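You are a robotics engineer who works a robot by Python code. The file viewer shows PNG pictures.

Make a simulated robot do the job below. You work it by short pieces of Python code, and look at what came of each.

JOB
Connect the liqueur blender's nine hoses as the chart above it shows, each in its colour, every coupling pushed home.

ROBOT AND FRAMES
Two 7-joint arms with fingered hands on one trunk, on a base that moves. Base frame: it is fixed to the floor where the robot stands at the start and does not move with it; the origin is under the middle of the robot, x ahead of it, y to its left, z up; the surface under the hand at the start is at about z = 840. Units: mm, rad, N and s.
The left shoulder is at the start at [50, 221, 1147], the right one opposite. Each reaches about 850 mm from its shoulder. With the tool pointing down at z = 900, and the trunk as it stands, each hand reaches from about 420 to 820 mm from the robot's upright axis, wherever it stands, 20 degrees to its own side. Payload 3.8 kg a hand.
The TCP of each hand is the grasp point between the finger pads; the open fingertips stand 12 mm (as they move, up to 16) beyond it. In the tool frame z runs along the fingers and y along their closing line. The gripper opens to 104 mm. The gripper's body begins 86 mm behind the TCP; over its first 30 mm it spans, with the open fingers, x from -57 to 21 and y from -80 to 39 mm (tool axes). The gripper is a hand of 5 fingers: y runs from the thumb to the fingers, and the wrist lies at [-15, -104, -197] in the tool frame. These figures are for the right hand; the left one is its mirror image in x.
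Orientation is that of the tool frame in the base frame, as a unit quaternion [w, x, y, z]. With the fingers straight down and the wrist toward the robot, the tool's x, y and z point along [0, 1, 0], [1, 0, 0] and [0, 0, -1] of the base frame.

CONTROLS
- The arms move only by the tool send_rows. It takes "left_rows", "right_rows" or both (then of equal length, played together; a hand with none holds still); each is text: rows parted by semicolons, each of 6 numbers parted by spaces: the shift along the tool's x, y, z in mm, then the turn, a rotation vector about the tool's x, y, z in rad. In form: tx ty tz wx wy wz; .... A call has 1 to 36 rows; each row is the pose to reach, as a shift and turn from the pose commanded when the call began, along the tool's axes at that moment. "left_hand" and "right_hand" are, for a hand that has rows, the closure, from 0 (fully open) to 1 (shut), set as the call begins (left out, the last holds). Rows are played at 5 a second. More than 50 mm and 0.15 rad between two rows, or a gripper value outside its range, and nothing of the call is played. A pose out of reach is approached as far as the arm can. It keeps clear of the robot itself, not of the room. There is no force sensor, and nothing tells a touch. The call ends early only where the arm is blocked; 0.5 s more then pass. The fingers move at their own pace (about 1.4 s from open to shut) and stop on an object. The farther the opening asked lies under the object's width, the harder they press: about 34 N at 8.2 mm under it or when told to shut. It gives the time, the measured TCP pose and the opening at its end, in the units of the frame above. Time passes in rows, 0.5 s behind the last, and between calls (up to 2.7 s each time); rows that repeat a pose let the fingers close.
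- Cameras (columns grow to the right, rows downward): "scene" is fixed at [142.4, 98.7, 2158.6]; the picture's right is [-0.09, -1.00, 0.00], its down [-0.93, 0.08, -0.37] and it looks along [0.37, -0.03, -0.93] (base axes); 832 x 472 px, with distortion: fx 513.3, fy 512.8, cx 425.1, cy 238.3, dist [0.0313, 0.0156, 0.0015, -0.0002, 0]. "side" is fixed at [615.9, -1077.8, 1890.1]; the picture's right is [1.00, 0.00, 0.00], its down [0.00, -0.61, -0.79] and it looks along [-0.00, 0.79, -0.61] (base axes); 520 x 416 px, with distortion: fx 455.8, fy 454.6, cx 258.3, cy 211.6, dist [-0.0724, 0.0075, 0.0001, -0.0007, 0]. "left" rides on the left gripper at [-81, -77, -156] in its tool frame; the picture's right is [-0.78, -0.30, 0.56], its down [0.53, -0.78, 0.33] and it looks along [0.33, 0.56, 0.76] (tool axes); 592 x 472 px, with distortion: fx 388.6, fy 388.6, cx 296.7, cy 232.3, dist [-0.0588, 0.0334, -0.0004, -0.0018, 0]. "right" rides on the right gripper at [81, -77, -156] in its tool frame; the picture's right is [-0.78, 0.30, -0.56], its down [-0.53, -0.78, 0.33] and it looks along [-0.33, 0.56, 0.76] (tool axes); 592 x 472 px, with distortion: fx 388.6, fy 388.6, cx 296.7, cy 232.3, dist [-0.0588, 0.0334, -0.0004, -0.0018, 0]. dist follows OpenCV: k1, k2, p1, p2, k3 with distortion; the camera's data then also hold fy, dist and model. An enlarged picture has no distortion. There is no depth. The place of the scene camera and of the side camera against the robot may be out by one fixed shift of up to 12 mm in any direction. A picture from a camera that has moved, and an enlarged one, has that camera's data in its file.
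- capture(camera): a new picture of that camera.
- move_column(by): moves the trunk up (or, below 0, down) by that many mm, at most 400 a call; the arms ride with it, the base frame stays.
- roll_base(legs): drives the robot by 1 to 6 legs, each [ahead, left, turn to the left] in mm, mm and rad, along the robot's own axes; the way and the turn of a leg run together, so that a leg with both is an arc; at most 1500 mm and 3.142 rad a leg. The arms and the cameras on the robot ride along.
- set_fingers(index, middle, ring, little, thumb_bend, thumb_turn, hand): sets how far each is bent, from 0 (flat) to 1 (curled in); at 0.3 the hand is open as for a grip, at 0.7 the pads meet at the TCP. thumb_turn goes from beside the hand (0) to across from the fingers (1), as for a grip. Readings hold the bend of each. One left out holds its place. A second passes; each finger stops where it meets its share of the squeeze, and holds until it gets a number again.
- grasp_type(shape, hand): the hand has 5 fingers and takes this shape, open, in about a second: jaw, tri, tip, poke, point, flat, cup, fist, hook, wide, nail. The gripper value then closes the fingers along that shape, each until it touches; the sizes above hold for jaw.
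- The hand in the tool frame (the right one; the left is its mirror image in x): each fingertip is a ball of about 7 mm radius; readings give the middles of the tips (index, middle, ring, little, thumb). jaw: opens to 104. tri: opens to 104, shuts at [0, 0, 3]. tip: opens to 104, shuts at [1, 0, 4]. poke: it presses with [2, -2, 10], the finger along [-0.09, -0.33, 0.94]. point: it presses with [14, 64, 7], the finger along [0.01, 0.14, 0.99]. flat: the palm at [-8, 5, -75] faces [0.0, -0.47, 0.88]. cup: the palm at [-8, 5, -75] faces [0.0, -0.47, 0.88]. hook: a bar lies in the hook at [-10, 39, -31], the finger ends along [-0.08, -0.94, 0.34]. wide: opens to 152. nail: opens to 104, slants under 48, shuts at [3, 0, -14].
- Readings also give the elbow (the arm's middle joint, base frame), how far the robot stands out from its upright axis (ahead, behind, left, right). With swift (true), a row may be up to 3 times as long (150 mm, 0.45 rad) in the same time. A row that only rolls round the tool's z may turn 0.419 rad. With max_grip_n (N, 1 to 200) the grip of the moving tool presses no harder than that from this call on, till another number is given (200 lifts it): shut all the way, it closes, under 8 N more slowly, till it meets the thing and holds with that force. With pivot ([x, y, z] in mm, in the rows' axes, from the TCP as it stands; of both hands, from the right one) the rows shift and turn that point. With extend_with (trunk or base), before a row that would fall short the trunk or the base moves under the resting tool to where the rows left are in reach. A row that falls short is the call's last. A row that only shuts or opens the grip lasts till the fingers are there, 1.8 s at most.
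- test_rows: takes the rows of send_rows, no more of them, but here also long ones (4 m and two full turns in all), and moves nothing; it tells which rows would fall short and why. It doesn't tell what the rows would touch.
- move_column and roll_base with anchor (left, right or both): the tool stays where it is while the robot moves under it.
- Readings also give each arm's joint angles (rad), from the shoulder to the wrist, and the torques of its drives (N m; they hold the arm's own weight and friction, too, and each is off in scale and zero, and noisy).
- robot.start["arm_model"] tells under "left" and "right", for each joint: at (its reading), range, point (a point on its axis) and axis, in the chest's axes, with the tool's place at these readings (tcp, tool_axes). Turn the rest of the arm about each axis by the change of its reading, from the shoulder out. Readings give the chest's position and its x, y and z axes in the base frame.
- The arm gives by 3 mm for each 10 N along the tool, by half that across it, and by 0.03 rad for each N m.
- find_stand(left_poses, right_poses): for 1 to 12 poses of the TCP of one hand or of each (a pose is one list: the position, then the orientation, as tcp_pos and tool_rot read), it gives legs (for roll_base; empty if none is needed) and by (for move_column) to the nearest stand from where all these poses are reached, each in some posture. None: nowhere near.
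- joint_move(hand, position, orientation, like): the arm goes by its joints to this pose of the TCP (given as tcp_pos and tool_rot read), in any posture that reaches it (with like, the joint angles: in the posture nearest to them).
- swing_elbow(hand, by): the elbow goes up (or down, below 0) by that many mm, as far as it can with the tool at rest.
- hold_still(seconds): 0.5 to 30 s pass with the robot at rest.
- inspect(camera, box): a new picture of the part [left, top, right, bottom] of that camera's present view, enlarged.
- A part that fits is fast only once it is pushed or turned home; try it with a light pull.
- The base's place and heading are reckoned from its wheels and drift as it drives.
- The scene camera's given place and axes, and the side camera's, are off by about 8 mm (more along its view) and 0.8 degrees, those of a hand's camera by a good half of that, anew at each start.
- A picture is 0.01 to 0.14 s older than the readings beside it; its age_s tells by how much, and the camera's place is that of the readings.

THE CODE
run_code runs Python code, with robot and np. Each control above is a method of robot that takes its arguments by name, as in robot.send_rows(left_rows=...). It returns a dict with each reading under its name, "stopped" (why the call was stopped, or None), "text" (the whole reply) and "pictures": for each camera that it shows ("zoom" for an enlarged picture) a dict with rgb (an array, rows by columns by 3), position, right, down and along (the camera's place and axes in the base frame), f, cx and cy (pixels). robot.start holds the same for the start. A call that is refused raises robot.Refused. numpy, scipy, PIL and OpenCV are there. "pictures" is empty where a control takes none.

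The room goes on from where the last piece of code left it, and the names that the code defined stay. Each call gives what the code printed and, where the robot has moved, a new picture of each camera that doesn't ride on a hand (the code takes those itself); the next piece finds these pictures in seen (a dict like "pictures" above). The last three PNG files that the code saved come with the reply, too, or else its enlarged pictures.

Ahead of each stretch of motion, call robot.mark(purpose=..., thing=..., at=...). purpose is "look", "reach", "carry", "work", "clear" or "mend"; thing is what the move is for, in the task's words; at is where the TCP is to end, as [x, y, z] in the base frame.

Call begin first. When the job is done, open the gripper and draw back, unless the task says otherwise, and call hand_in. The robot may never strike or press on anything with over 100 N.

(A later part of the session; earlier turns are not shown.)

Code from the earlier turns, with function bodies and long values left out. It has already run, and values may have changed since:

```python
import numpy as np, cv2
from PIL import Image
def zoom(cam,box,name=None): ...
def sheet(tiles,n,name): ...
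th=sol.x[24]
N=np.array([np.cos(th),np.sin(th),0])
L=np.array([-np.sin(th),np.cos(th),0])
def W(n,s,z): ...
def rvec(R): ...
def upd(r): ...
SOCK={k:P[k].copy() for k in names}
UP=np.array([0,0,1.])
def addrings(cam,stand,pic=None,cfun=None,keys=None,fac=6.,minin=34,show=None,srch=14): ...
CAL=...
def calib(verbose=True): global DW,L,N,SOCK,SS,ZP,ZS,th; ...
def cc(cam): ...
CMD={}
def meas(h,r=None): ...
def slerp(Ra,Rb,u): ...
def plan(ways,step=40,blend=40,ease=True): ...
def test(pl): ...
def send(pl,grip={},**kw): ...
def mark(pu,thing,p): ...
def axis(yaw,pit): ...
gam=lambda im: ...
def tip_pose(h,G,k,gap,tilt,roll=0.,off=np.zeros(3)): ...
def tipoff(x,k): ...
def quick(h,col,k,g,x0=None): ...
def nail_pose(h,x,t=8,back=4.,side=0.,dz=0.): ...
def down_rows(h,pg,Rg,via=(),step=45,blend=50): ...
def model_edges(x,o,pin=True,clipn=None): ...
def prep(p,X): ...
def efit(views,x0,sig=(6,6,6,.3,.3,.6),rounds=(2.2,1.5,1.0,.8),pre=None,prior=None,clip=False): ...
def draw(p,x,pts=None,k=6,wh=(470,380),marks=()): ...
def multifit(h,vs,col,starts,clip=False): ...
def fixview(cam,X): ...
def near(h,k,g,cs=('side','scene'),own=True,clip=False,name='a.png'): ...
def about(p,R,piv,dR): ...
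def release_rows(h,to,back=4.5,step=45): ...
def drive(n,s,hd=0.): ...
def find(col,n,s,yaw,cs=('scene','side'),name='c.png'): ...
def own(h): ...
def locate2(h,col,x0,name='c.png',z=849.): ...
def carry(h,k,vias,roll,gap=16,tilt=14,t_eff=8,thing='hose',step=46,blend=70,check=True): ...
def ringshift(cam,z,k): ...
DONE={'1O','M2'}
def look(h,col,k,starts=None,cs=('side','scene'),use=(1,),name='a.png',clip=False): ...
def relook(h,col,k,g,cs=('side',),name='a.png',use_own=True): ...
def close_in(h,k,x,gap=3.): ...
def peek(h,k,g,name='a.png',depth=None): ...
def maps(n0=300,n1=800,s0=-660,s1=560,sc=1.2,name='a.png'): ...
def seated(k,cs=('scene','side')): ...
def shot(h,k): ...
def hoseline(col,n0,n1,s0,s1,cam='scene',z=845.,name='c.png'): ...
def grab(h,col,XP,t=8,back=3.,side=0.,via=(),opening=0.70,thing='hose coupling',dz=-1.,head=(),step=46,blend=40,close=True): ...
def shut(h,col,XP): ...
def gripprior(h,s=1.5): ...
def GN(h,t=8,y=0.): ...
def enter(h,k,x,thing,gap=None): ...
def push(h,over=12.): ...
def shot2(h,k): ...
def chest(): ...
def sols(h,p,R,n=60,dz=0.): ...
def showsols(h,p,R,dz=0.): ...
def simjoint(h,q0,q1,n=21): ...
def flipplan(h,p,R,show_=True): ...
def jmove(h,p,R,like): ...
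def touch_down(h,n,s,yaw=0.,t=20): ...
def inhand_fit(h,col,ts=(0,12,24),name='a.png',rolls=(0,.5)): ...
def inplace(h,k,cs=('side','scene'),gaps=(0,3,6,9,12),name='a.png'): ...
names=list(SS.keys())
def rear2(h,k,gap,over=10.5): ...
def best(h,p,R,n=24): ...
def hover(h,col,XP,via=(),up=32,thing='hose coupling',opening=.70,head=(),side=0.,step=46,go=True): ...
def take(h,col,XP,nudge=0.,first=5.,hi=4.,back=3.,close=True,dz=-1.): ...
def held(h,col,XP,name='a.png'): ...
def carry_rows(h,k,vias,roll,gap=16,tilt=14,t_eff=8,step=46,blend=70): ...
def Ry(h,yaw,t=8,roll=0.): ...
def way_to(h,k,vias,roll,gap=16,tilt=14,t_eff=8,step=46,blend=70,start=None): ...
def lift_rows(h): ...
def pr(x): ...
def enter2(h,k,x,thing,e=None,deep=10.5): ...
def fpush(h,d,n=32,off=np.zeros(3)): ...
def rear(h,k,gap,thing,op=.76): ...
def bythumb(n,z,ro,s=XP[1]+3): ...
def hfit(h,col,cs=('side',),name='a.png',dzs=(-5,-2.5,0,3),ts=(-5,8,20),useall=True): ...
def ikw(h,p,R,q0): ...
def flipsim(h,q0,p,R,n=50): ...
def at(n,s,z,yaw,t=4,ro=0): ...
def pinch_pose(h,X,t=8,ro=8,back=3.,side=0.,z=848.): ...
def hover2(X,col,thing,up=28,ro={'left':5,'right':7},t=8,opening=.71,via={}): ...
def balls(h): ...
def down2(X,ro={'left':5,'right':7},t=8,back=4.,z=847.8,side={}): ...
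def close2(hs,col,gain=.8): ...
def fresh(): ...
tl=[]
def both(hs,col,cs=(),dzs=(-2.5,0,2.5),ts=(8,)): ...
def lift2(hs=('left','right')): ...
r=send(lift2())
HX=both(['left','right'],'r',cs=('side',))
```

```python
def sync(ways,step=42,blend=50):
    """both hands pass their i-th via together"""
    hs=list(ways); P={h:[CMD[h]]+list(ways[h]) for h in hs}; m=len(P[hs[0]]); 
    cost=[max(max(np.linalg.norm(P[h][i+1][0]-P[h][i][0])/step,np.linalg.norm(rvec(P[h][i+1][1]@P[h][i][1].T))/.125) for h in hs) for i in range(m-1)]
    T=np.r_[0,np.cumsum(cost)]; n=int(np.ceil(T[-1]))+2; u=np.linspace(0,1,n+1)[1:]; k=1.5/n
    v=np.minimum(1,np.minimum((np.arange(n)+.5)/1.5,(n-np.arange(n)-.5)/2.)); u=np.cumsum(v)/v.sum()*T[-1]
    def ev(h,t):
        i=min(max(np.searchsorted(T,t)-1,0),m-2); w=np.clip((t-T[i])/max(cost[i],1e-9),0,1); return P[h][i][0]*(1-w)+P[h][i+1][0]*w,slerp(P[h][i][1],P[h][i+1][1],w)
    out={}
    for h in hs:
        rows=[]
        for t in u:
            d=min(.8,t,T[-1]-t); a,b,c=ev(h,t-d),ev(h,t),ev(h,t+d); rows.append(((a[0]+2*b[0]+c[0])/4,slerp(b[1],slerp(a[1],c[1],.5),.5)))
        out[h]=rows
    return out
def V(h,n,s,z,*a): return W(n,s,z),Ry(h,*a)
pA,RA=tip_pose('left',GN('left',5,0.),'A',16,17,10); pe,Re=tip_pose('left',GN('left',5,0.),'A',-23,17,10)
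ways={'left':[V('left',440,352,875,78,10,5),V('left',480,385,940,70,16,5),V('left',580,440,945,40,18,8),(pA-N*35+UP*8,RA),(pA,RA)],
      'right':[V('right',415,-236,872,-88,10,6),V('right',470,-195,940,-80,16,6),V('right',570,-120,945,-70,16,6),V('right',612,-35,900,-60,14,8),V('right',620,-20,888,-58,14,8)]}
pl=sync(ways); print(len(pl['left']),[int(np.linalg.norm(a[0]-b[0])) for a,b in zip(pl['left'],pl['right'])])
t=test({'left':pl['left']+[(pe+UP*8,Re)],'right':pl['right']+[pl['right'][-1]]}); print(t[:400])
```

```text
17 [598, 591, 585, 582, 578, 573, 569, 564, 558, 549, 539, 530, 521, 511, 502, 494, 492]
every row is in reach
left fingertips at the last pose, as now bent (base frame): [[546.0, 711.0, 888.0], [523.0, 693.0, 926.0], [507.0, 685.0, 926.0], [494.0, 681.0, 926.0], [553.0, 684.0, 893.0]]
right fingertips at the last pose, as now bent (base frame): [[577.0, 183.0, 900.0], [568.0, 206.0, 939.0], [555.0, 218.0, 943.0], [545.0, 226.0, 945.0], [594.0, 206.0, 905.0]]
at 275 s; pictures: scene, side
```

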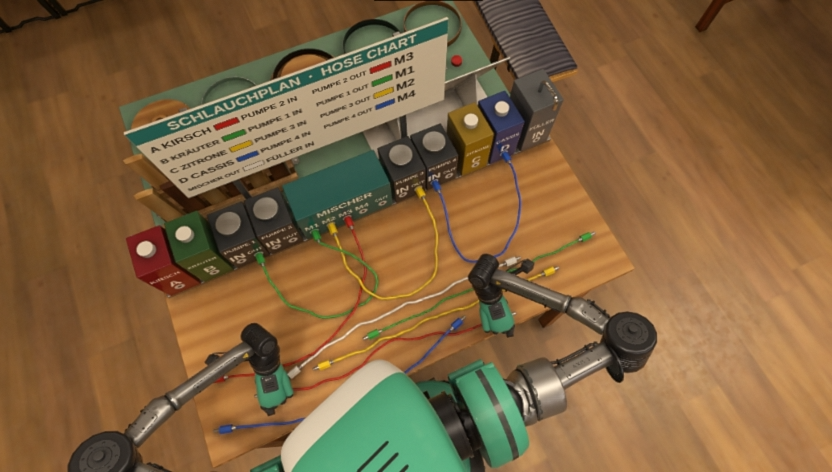

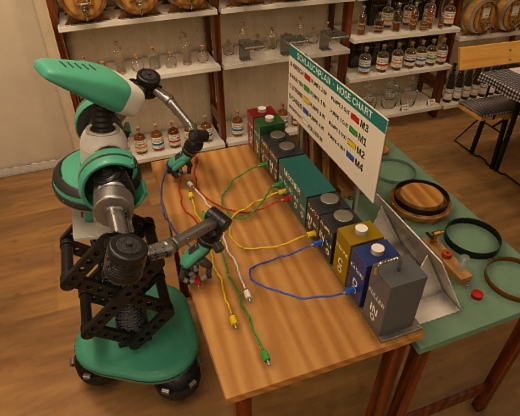

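```python
ways={'left':[V('left',440,354,875,78,10,5),V('left',480,392,955,72,18,5),V('left',580,452,958,42,20,8),(pA-N*35+UP*10,RA),(pA,RA)],
      'right':[V('right',415,-243,872,-88,10,6),V('right',470,-200,955,-82,18,6),V('right',575,-137,958,-72,18,6),V('right',612,-45,905,-60,14,8),V('right',620,-25,888,-58,14,8)]}
pl=sync(ways); print(len(pl['left']),[int(np.linalg.norm(a[0]-b[0])) for a,b in zip(pl['left'],pl['right'])])
t=test({'left':pl['left']+[(pe+UP*8,Re)],'right':pl['right']+[pl['right'][-1]]}); print(t[:30])
if t.startswith('every'):
    r=send(pl); maps(name='b.png')
    for cam in('left','right'):
        o=addrings(cam,CAL['stand'],cfun=cc(cam),fac=5,keys=[k for k in names if k not in DONE]); print(cam,list(o))
    calib()
    x,g,vs=look('left','r','A',use=(1,2))
```

```text
18 [600, 598, 596, 594, 592, 591, 590, 590, 588, 581, 570, 558, 546, 535, 523, 511, 500, 497]
every row is in reach
left fin
left 18 rows at [721.9 460.4 869. ] err [ 1.1 -0.8  2.3] [ 1. -2. -2.] w 12.0 q [ 1.92  0.91 -2.13  1.65 -2.08  1.28 -0.57]
right 18 rows at [618.7 -26.4 887.6] err [-1.3 -1.4 -0.4] [3. 1. 0.] w 12.3 q [ 1.92  0.35 -2.06  1.43 -1.27  1.75  0.51]
left ['A']
right []
rms 0.31 wall [  0.353 763.954 889.535 852.778] sd [0.003 1.869 1.67  1.747] s 11.8 2.6
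scene [-6.4 -8.2 -6.2] [-12.3  -5.9  -9.2]
side [6.6 1.  8. ] [ -4.3 -13.6   0.6]
left [ 3.4 -2.3  3.4] [-2.9 -5.1 -1.2]
right [-1.2  1.3 -2. ] [-3.9 -3.2  4. ]
{0: array([ 2.72 , -0.545, -0.004]), 1: array([ 2.382, -1.57 , -0.003]), 2: array([ 3.415, -3.229,  0.   ]), 3: array([ 4.14 , -4.293,  0.005])} last views [array([ 0.4, -0.3, -0.2,  0.6,  0.6,  0.5]), array([ 0.3, -0.3, -0.8,  0.8,  0.4,  0.4]), array([ 0.1,  0.1, -0. , -0.1,  0.1,  0. ])]
rings [array([-0.1, -0.1]), None, array([ 0. , -0.1])]
82.8 n 722.2 s 467.2 z 882.6 yaw 2.4 pit 18.7 roll 7 [45.  27.1 10.7] tip [-13.3  -1.    2.7]
64.5 n 722.0 s 466.7 z 884.0 yaw -3.4 pit 32.8 roll 9 [31.  22.9 10.6] tip [-16.8  -4.1  10.7]
60.7 n 722.1 s 465.8 z 888.0 yaw -5.4 pit 34.4 roll -1 [34.2 12.  14.5] tip [-17.2  -5.9  15.4]
in hand [ -6.8   2.3 -12.5] [-1.    0.03  0.05]
at 280 s; pictures: scene, side, b.png, a.png
```

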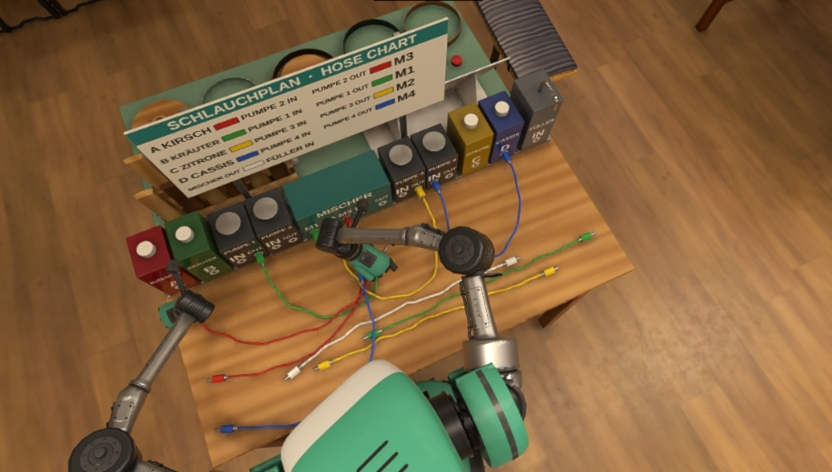

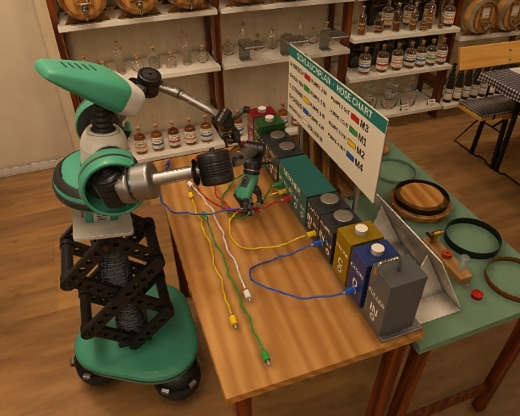

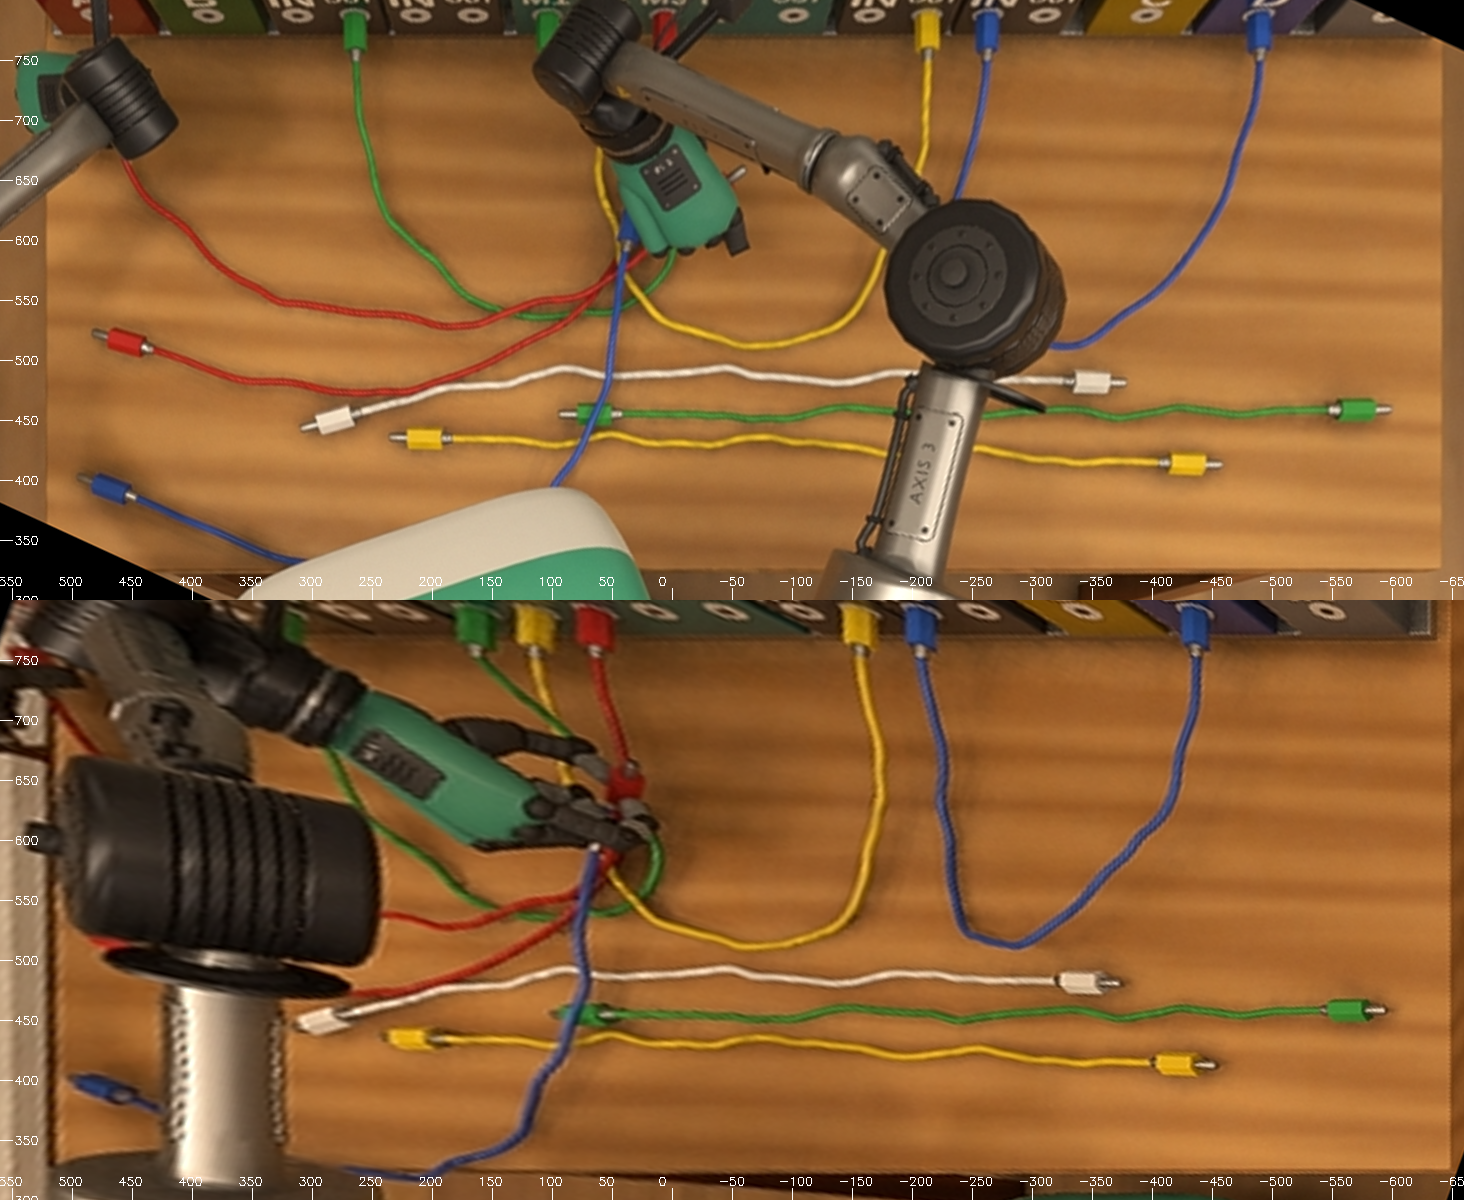

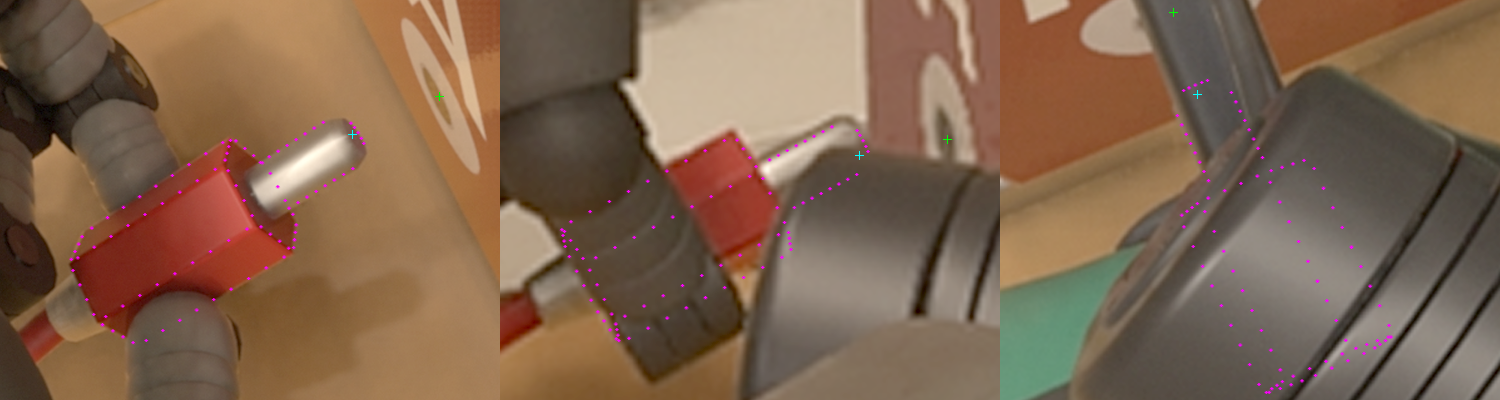

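```python
def enter2(h,k,x,thing,e=None,deep=8.):
    e=tipoff(x,k) if e is None else np.array(e,float); gap=-e[0]; pb,Ra=CMD[h]; p1=pb-L*e[1]-UP*e[2]+N*gap
    a0=axis(x[3],x[4]); big=a0@N<np.cos(np.radians(15))
    st=([(-4.,0)] if gap>6 else [])+([(0.3,0),(3.3,.08),(4.6,.4),(6,.75),(deep,1.)] if big else [(0.8,0),(4.2,.35),(6,.75),(deep,1.)])
    rows=[(p1+N*d+(a0-axis(x[3]*(1-u),x[4]*(1-u)))*32,Ra) for d,u in st]
    t=test({h:rows+[(rows[-1][0]+N*12,Ra)]})
    if not t.startswith('every'): print(t[:400]); return None
    mark('work',thing,rows[-1][0]); r=send({h:rows}); print(r[h+'_fingertips'],r[h+'_joint torques']); return r
h='left'
r=enter2(h,'A',x,'red hose into A KIRSCH')
x,g=inplace(h,'A')
```

```text
left 6 rows at [738.5 464.9 874. ] err [-0.5 -0.9 -0.3] [ 1. -1. -1.] w 12.8 q [ 1.91  0.87 -2.1   1.56 -2.05  1.27 -0.62]
[[-3.3, 12.6, -14.0], [8.4, -3.3, -57.1], [25.3, -5.4, -64.0], [37.2, -5.5, -68.7], [-2.1, -15.2, -14.6]] [15.42, -2.04, 7.98, -0.07, -1.13, -0.23, 0.29]
A gap 11.3 n 738.1 s 468.8 z 888.6 yaw 4.0 pit 0.1 roll -42 [37.1]
A gap 11.3 n 738.1 s 468.9 z 888.4 yaw 4.0 pit -0.1 roll -42 [35.9]
A gap 11.3 n 738.0 s 468.8 z 888.5 yaw 3.8 pit 0.0 roll 18 [34.6]
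in hand [ -5.2   1.4 -14.2] [-0.93  0.12  0.36]
at 281 s; pictures: scene, side, a.png
```

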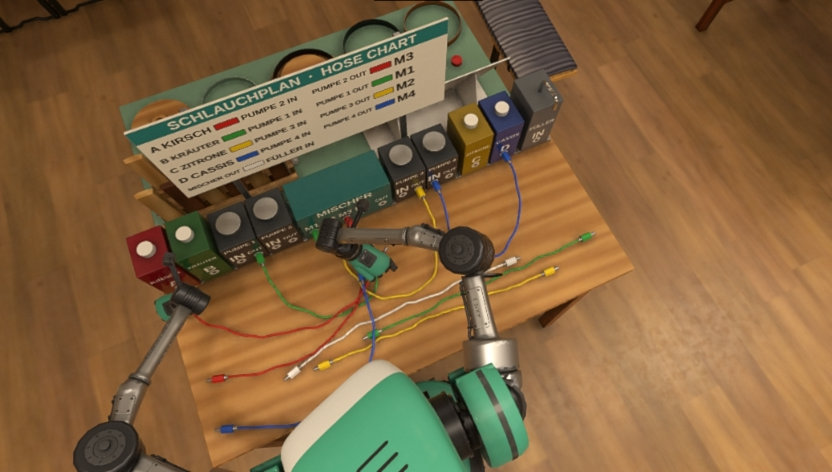

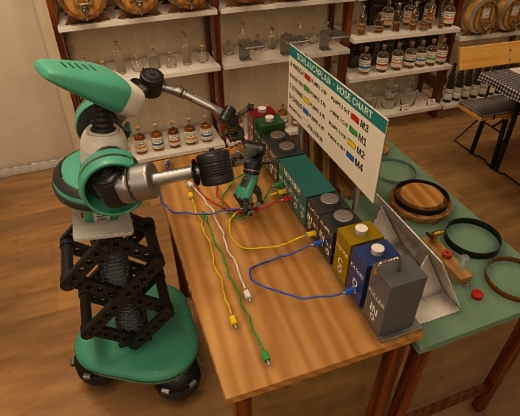

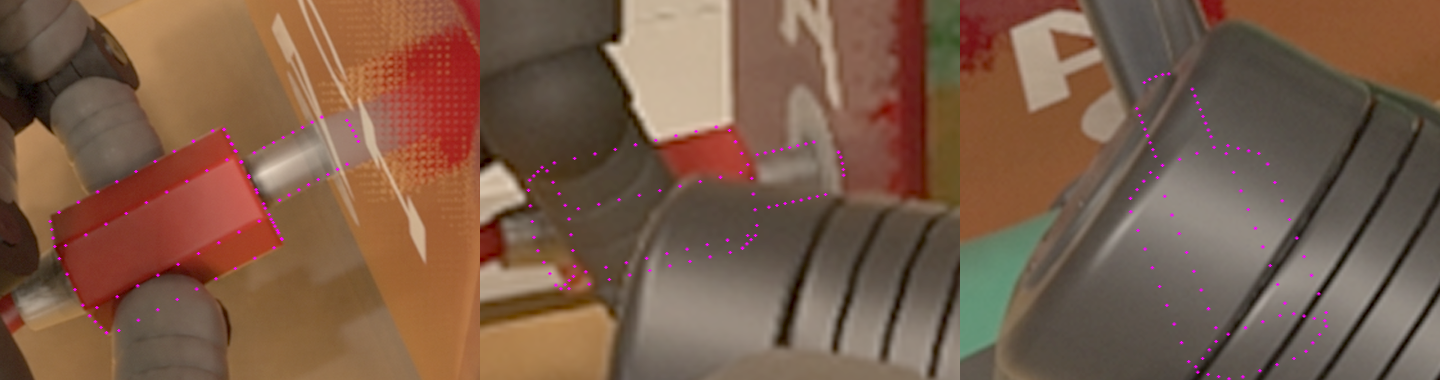

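```python
mark('work','red hose into A KIRSCH',CMD[h][0]+N*11)
r=fpush(h,18)
x,g=inplace(h,'A')
```

```text
left 5 rows at [751.1 466.  874.5] err [-5.9  0.2  0.2] [1. 3. 5.] w 10.0 q [ 1.89  0.83 -2.09  1.48 -2.03  1.26 -0.65]
[[-3.3, 12.6, -14.0], [8.3, -2.3, -58.1], [25.0, -4.7, -64.7], [37.7, -5.8, -69.8], [-1.0, -13.2, -16.2]] [18.92, -3.79, 10.55, -2.13, -2.46, -2.09, 0.55]
A gap 8.9 n 740.5 s 468.9 z 889.1 yaw -0.7 pit -1.3 roll -11 [22.9]
A gap 11.7 n 737.6 s 469.3 z 889.6 yaw -1.5 pit -3.1 roll -8 [20.8]
A gap 11.7 n 737.7 s 469.1 z 889.2 yaw -0.9 pit -2.8 roll -6 [18.9]
in hand [  4.4   0.  -17.7] [-0.92  0.03  0.39]
at 282 s; pictures: scene, side, a.png
```

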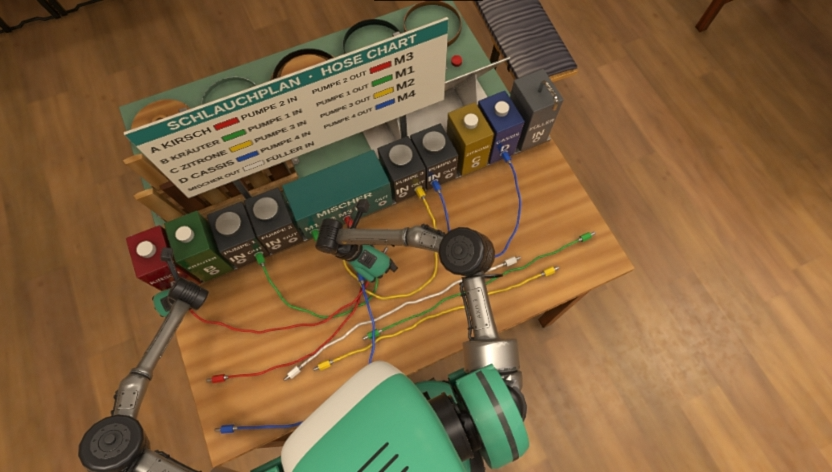

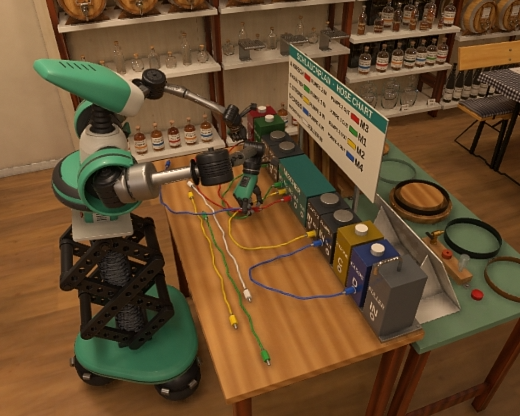

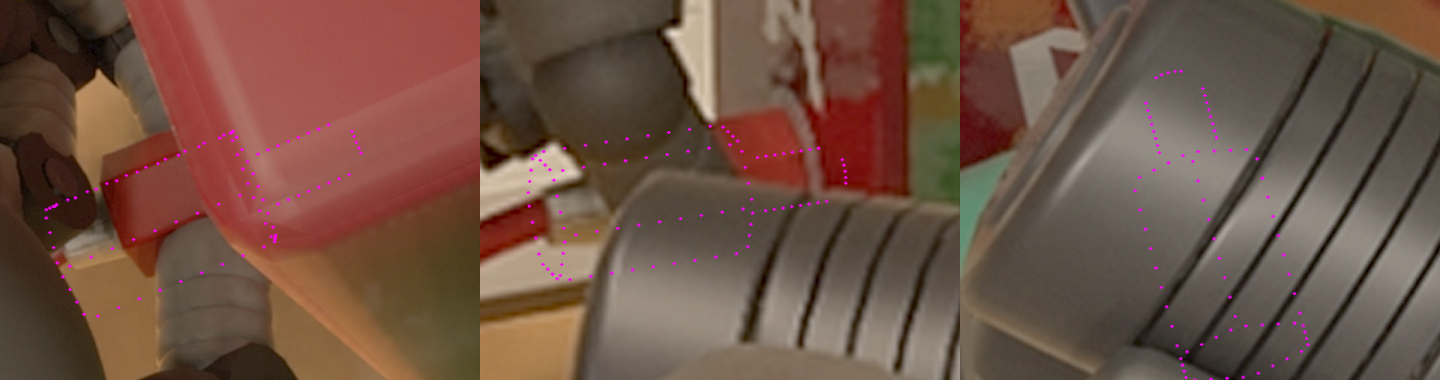

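```python
r=rear(h,'A',0.,'red hose at A KIRSCH',op=.72)
x,g=inplace(h,'A',gaps=(0,2,4,6))
a_=zoom('scene',[320,240,420,330]); b_=zoom('side',[215,170,285,230]); c_=robot.capture(camera='right')['pictures']['right']
Image.fromarray(gam(np.hstack([a_['rgb'][:472,100:732],b_['rgb'][:416].repeat(1,0) if False else cv2.resize(b_['rgb'],(590,472)),c_['rgb']]))).save('b.png')
```

```text
left 5 rows at [731.3 465.9 876.8] err [ 1.3 -1.3  1.7] [ 1. -3. -0.] w 30.2 q [ 1.92  0.9  -2.1   1.61 -2.07  1.28 -0.61]
A gap -1.5 n 750.9 s 469.9 z 889.2 yaw 0.6 pit 1.2 roll 9 [26.7]
A gap -1.5 n 750.9 s 469.8 z 889.3 yaw 0.8 pit 1.1 roll 9 [26.1]
A gap -1.6 n 750.9 s 469.6 z 889.6 yaw 0.5 pit 1.1 roll -32 [25.3]
in hand [-22.8   2.8  -4.7] [-0.93  0.06  0.35]
at 284 s; pictures: scene, side, a.png, b.png
```

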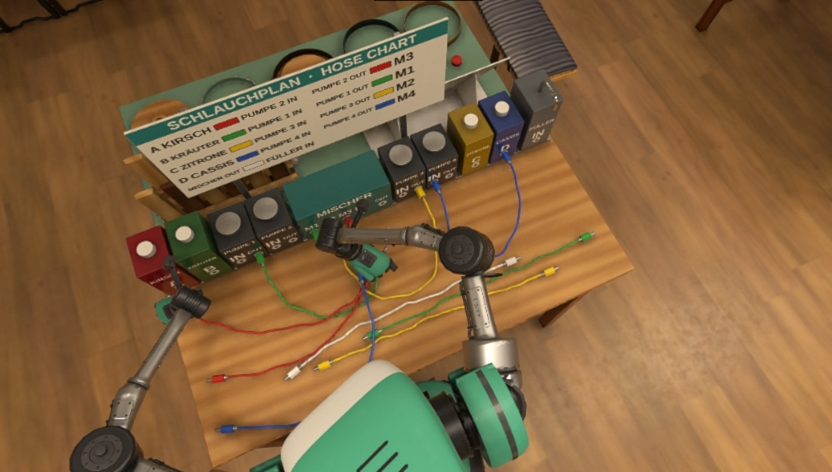

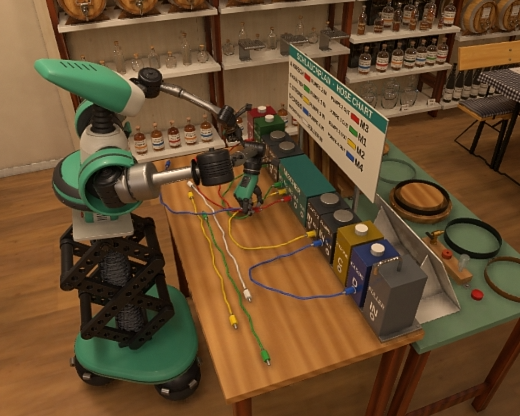

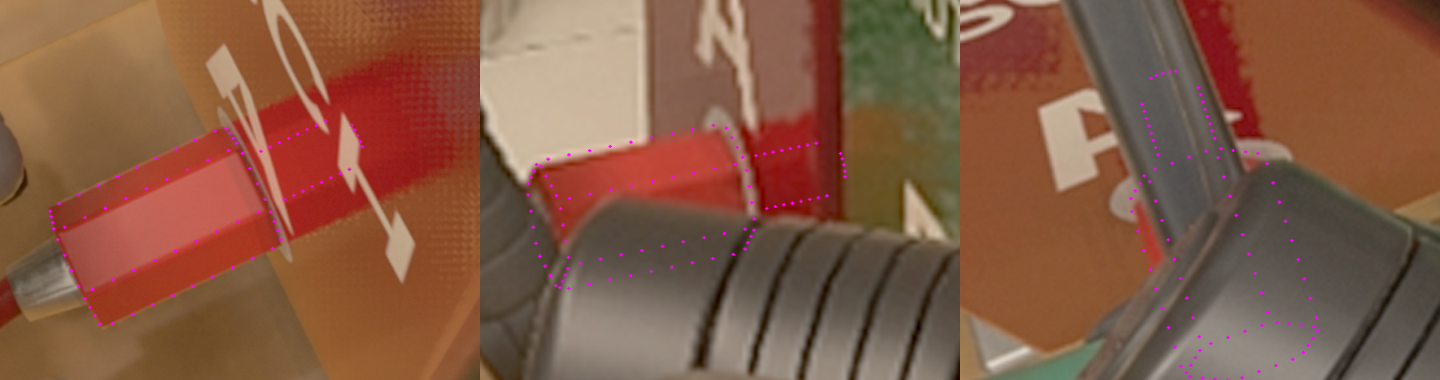

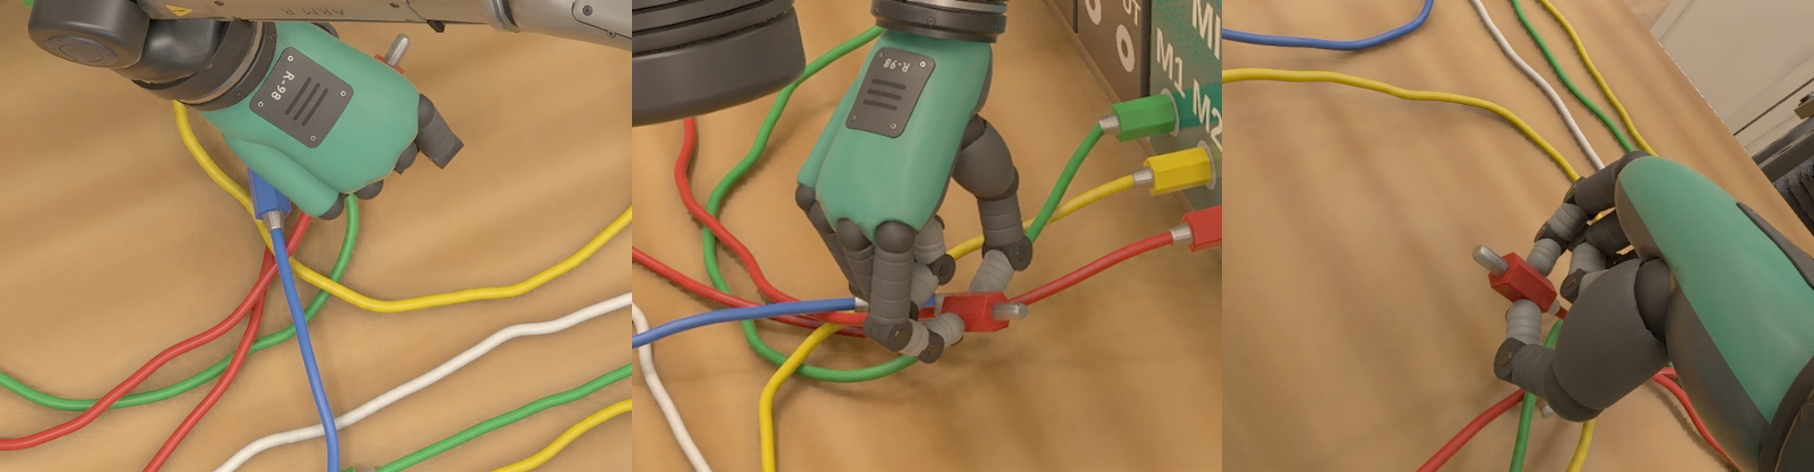

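```python
DONE.add('A')
X1L=find('r',512,452,72,cs=('scene',))
pl_,Rl=pinch_pose('left',X1L,ro=5)
p0,R0=CMD['left']
pI,RI=tip_pose('right',GN('right',4,0.),'2I',16,14,27); pe,Re=tip_pose('right',GN('right',4,0.),'2I',-23,14,27)
ways={'left':[(p0-R0[:,2]*36-N*6,R0),V('left',620,470,935,35,14,8),(pl_+UP*80,Rl),(pl_+UP*70,Rl)],
      'right':[V('right',628,15,897,-48,14,10),V('right',645,120,897,-18,16,18),(pI-N*32+UP*8-L*8,RI),(pI,RI)]}
pl=sync(ways); print(len(pl['left']))
t=test({'right':pl['right']+[(pe+UP*7,Re)],'left':pl['left']+[pl['left'][-1]]}); print(t[:300])
if t.startswith('every'):
    mark('carry','second red hose to PUMPE 2 IN',pI)
    r=send(pl); maps(name='b.png')
    o=addrings('right',CAL['stand'],cfun=cc('right'),fac=5,keys=[k for k in names if k not in DONE]); print(list(o)); calib(False); print(DW,th)
    x,g,vs=look('right','r','2I',use=(1,2))
```

```text
r n 511.3 s 457.3 z 848.7 yaw 74.3 pit -0.2 roll 2 sd [0.66 0.82 2.56] [0.3 0.8 1. ] [36.7]
15
every row is in reach
left fingertips at the last pose, as now bent (base frame): [[303.0, 600.0, 916.0], [327.0, 587.0, 951.0], [330.0, 569.0, 958.0], [332.0, 557.0, 963.0], [346.0, 603.0, 921.0]]
right fingertips at the last pose, as now bent (base frame): [[639.0, 447.0, 884.0], [618.0, 436.0, 92
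left 15 rows at [513.8 451.7 903.5] err [ 1.1 -1.5  0.4] [ 6. -1.  2.] w 28.8 q [ 1.96  1.06 -2.02  1.88 -1.35  1.88  0.56]
right 15 rows at [714.2 215.2 868.6] err [-2.9 -2.   0. ] [ 5. -1.  1.] w 12.2 q [ 1.77 -0.06 -1.92  1.09 -1.7   1.32 -0.31]
['1I', '2I', '2O']
766.2598050682686 0.35651600889761675
rings [array([-0.2, -0.2]), array([-0.,  0.]), array([ 0., -0.])]
79.1 n 719.9 s 208.5 z 881.8 yaw -3.1 pit 22.7 roll 7 [44.3 22.8 12. ] tip [-18.7  -2.9   4.1]
in hand [  9.   -1.4 -11.7] [ 1.   -0.03 -0.09]
at 287 s; pictures: scene, side, c.png, b.png, a.png
```

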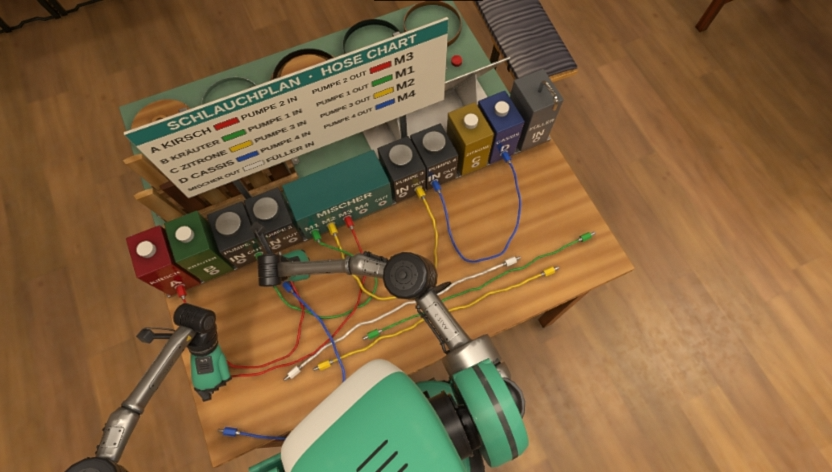

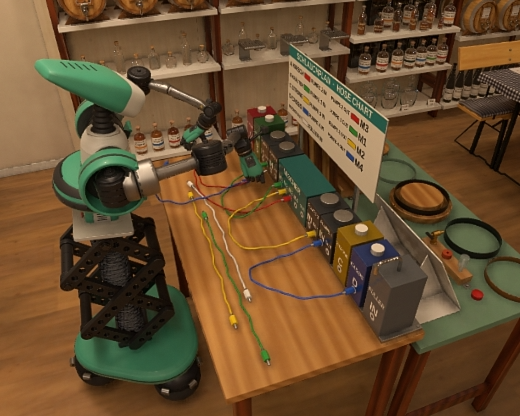

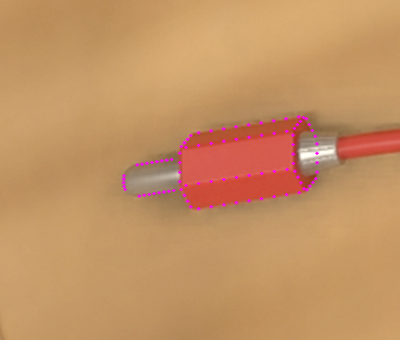

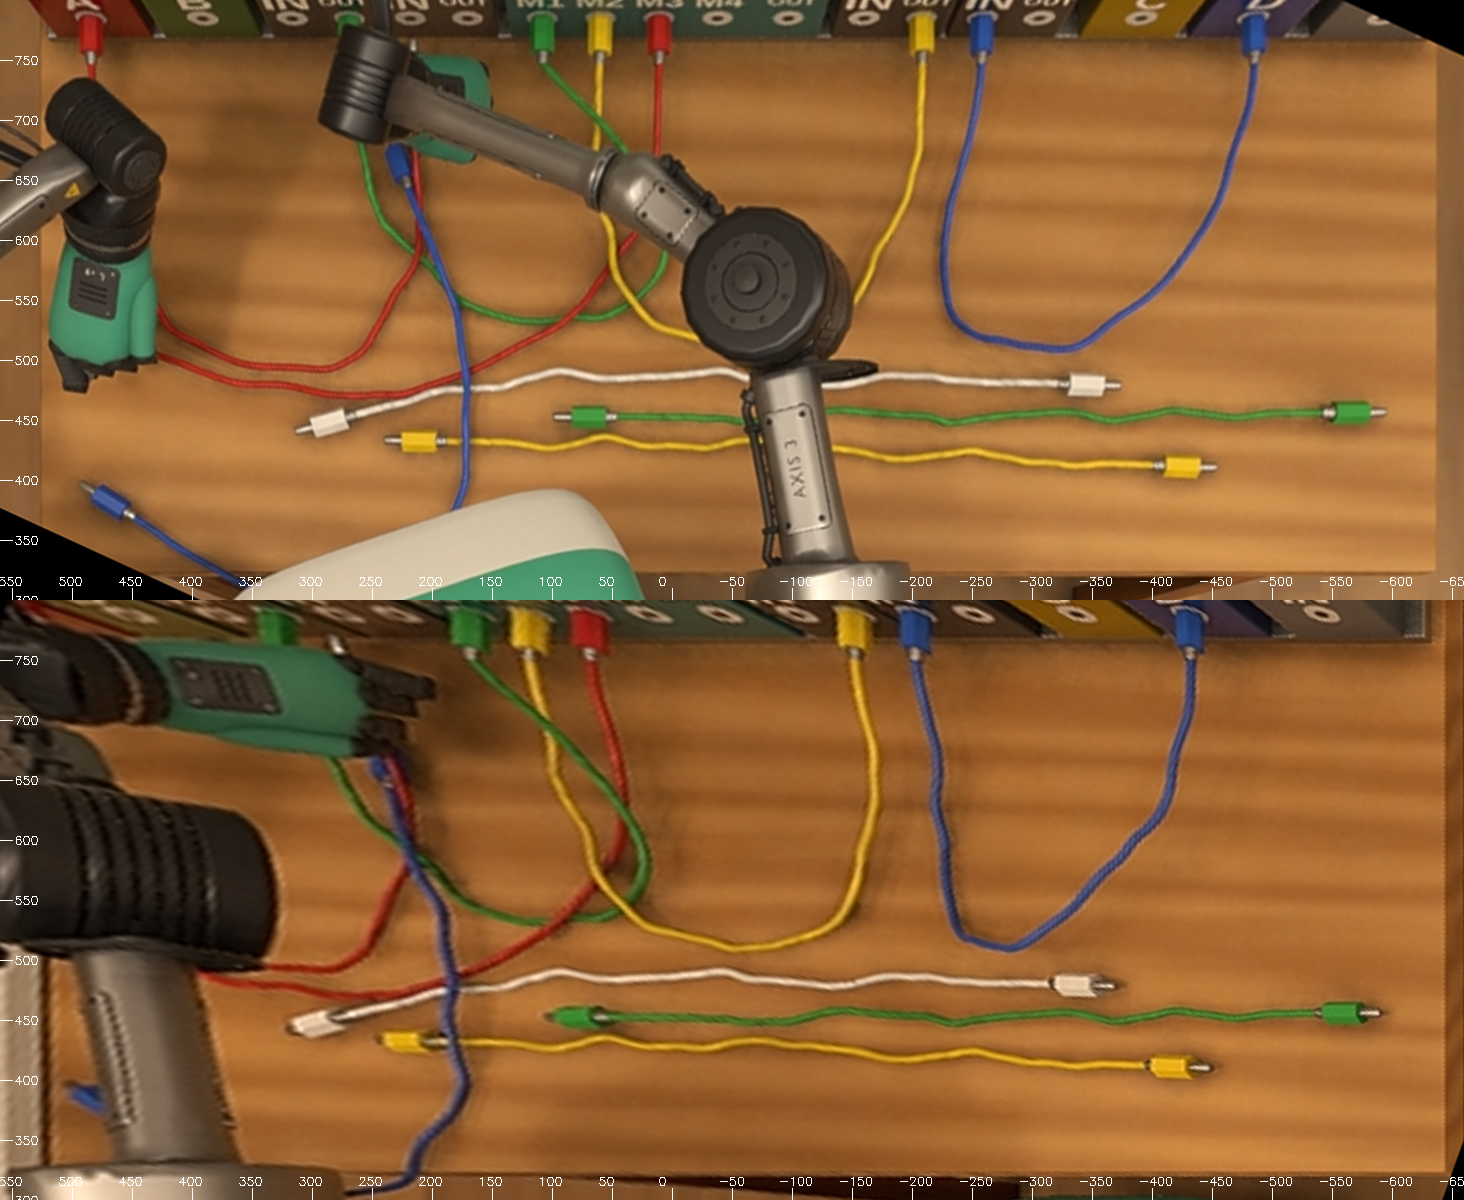

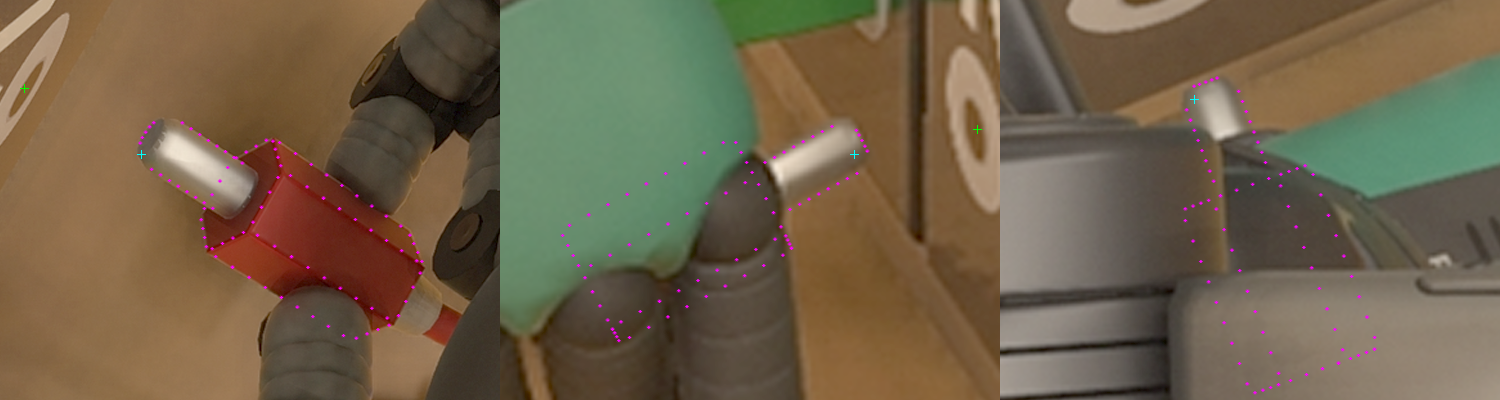

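```python
h='right'
r=enter2(h,'2I',x,'red hose into PUMPE 2 IN',e=tipoff(x,'2I')+[0,.3,.2],deep=8.5)
x,g=inplace(h,'2I')
```

```text
right 6 rows at [740.8 215.2 876.9] err [-1.7 -0.7  0.3] [ 6. -4.  1.] w 12.3 q [ 1.63 -0.09 -1.69  0.93 -1.92  1.44 -0.44]
[[3.7, 13.0, -14.2], [-8.4, -3.9, -53.3], [-24.9, -6.3, -60.3], [-37.7, -6.9, -66.6], [1.7, -15.6, -14.8]] [16.85, -0.36, 6.68, -0.3, -0.95, -0.4, 0.14]
2I gap 10.8 n 740.9 s 208.7 z 888.2 yaw -0.5 pit 3.7 roll 3 [31.]
2I gap 10.9 n 740.8 s 208.7 z 888.4 yaw -0.5 pit 2.9 roll 3 [30.4]
2I gap 10.9 n 740.8 s 208.6 z 888.4 yaw -0.7 pit 2.4 roll 2 [27.2]
in hand [  3.8   0.7 -12.5] [0.97 0.09 0.23]
at 289 s; pictures: scene, side, a.png
```

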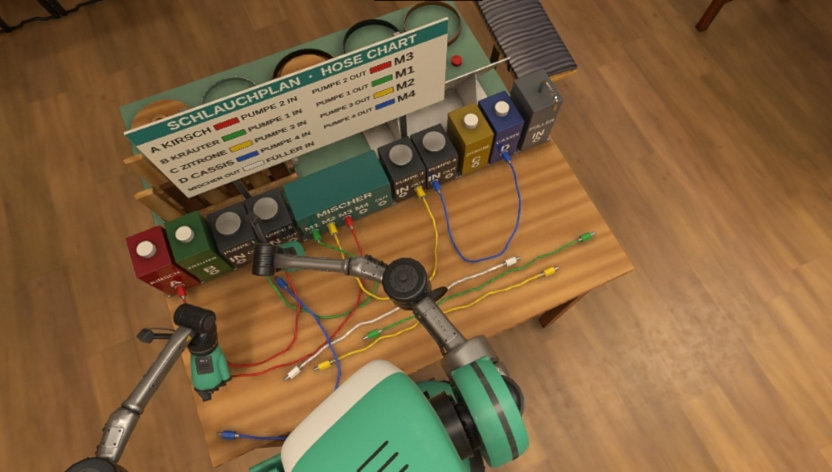

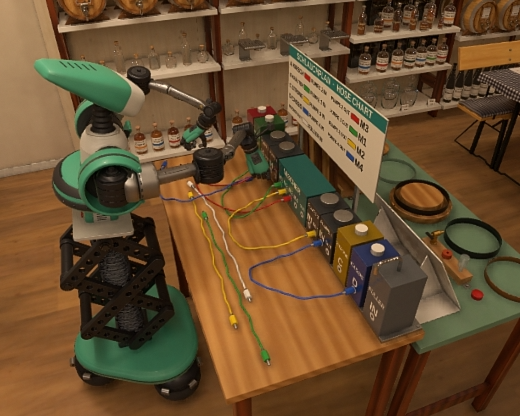

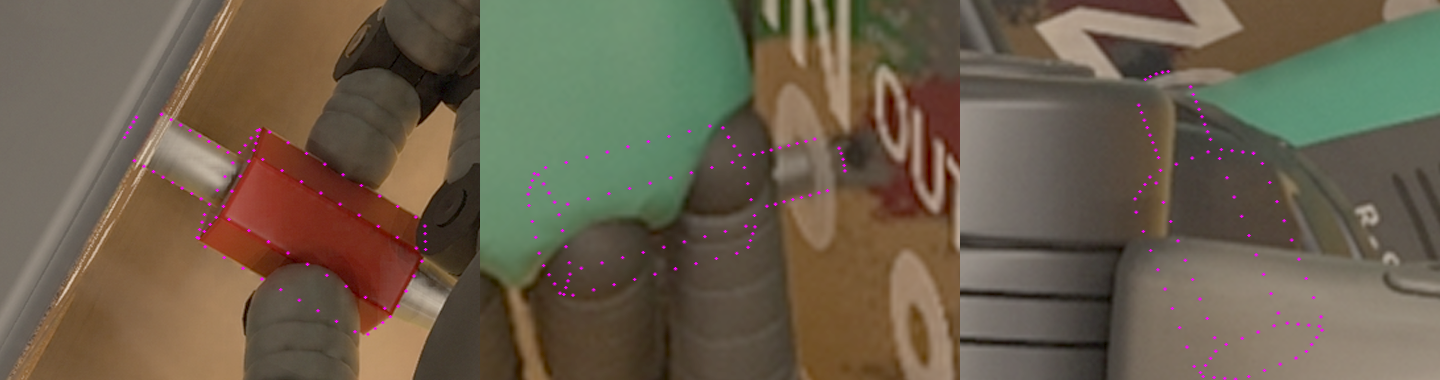

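```python
mark('work','red hose into PUMPE 2 IN',CMD[h][0]+N*11)
p_=meas(h)[0]; r=fpush(h,19); adv=(meas(h)[0]-p_)@N; print('advance',adv)
r=rear(h,'2I',max(0,10.8-adv+2),'red hose into PUMPE 2 IN')
x,g=inplace(h,'2I',gaps=(0,2,4,6))
```

```text
right 5 rows at [752.6 215.5 877.7] err [-8.8 -0.4  1.1] [ 5. -1. -1.] w 10.9 q [ 1.6  -0.14 -1.65  0.79 -1.94  1.43 -0.52]
[[3.7, 13.0, -14.2], [-8.6, -2.4, -58.2], [-25.0, -4.2, -65.3], [-37.9, -5.5, -69.6], [1.9, -12.3, -15.4]] [20.69, 2.96, 5.62, -2.81, -2.95, -2.26, 0.39]
advance 11.843953436906673
right 5 rows at [727.8 215.5 877.1] err [-2.3 -0.7  1.7] [ 2. -3.  2.] w 25.5 q [ 1.59 -0.06 -1.63  1.01 -1.99  1.48 -0.41]
2I gap -0.5 n 752.2 s 209.8 z 889.0 yaw 0.2 pit 1.6 roll -53 [33.6]
2I gap -0.5 n 752.2 s 209.8 z 889.0 yaw 0.1 pit 1.8 roll 7 [32.7]
2I gap -0.5 n 752.2 s 209.8 z 889.0 yaw 0.1 pit 1.8 roll 7 [32.2]
in hand [27.1  2.6 -5.7] [0.96 0.1  0.26]
at 293 s; pictures: scene, side, a.png
```

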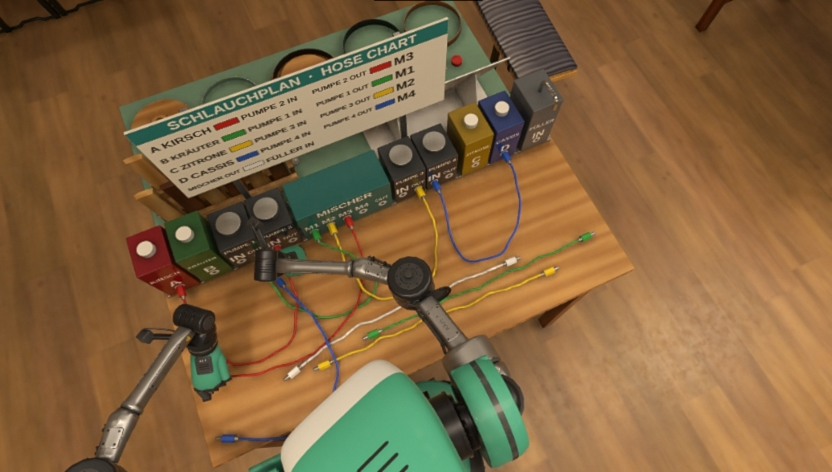

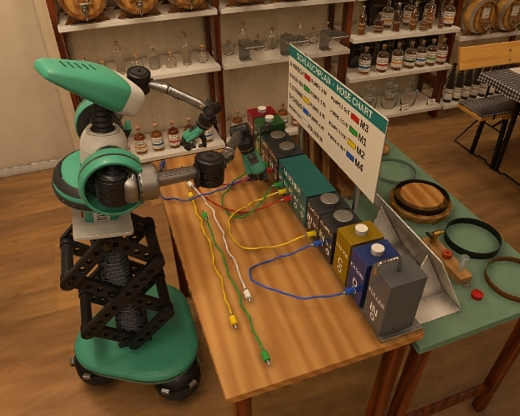

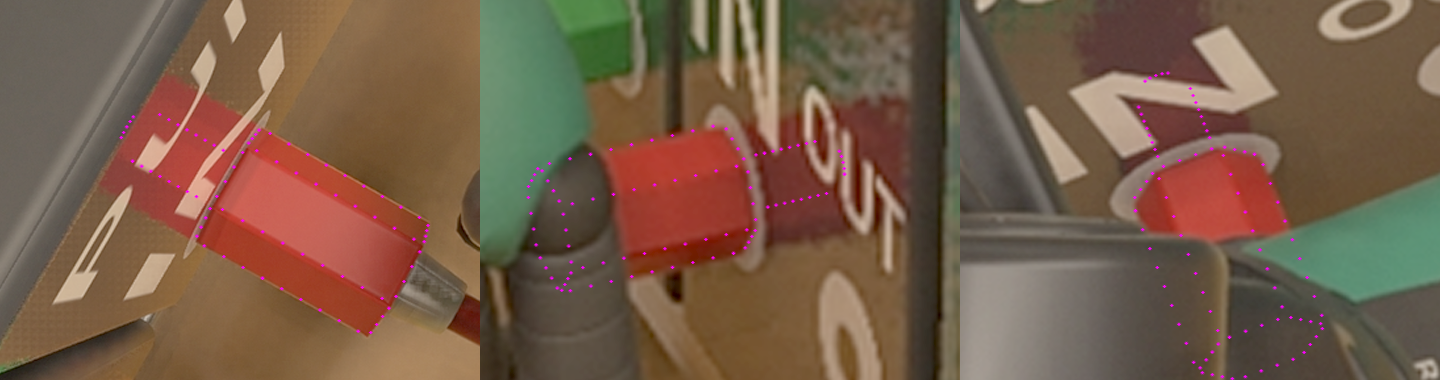

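```python
DONE.add('2I')
p0,R0=CMD[h]; pt=W(600,-120,975)
rows=plan({h:[(p0-R0[:,2]*40-N*4,R0),V(h,660,100,965,0,14,16),(pt,Ry(h,-20,10,8))]},step=46,blend=30)[h]
print(test({h:rows})[:30]); mark('clear','red hose at PUMPE 2 IN',pt)
r=send({h:rows},{h:.71},max_grip_n=200)
maps(n0=250); 
a_=zoom('side',[130,140,290,268]); Image.fromarray(cv2.resize(gam(a_['rgb']),None,fx=2,fy=2,interpolation=cv2.INTER_CUBIC)).save('b.png')
Image.fromarray(gam(robot.capture(camera='left')['pictures']['left']['rgb'])).save('c.png')
```

```text
every row is in reach
right fi
right 10 rows at [ 598.4 -123.1  974.9] err [-1.6 -3.1 -0.1] [ 4. -0.  3.] w 30.0 q [ 2.1   0.82 -1.97  1.9  -1.6   1.86 -0.17]
at 295 s; pictures: scene, side, a.png, b.png, c.png
```

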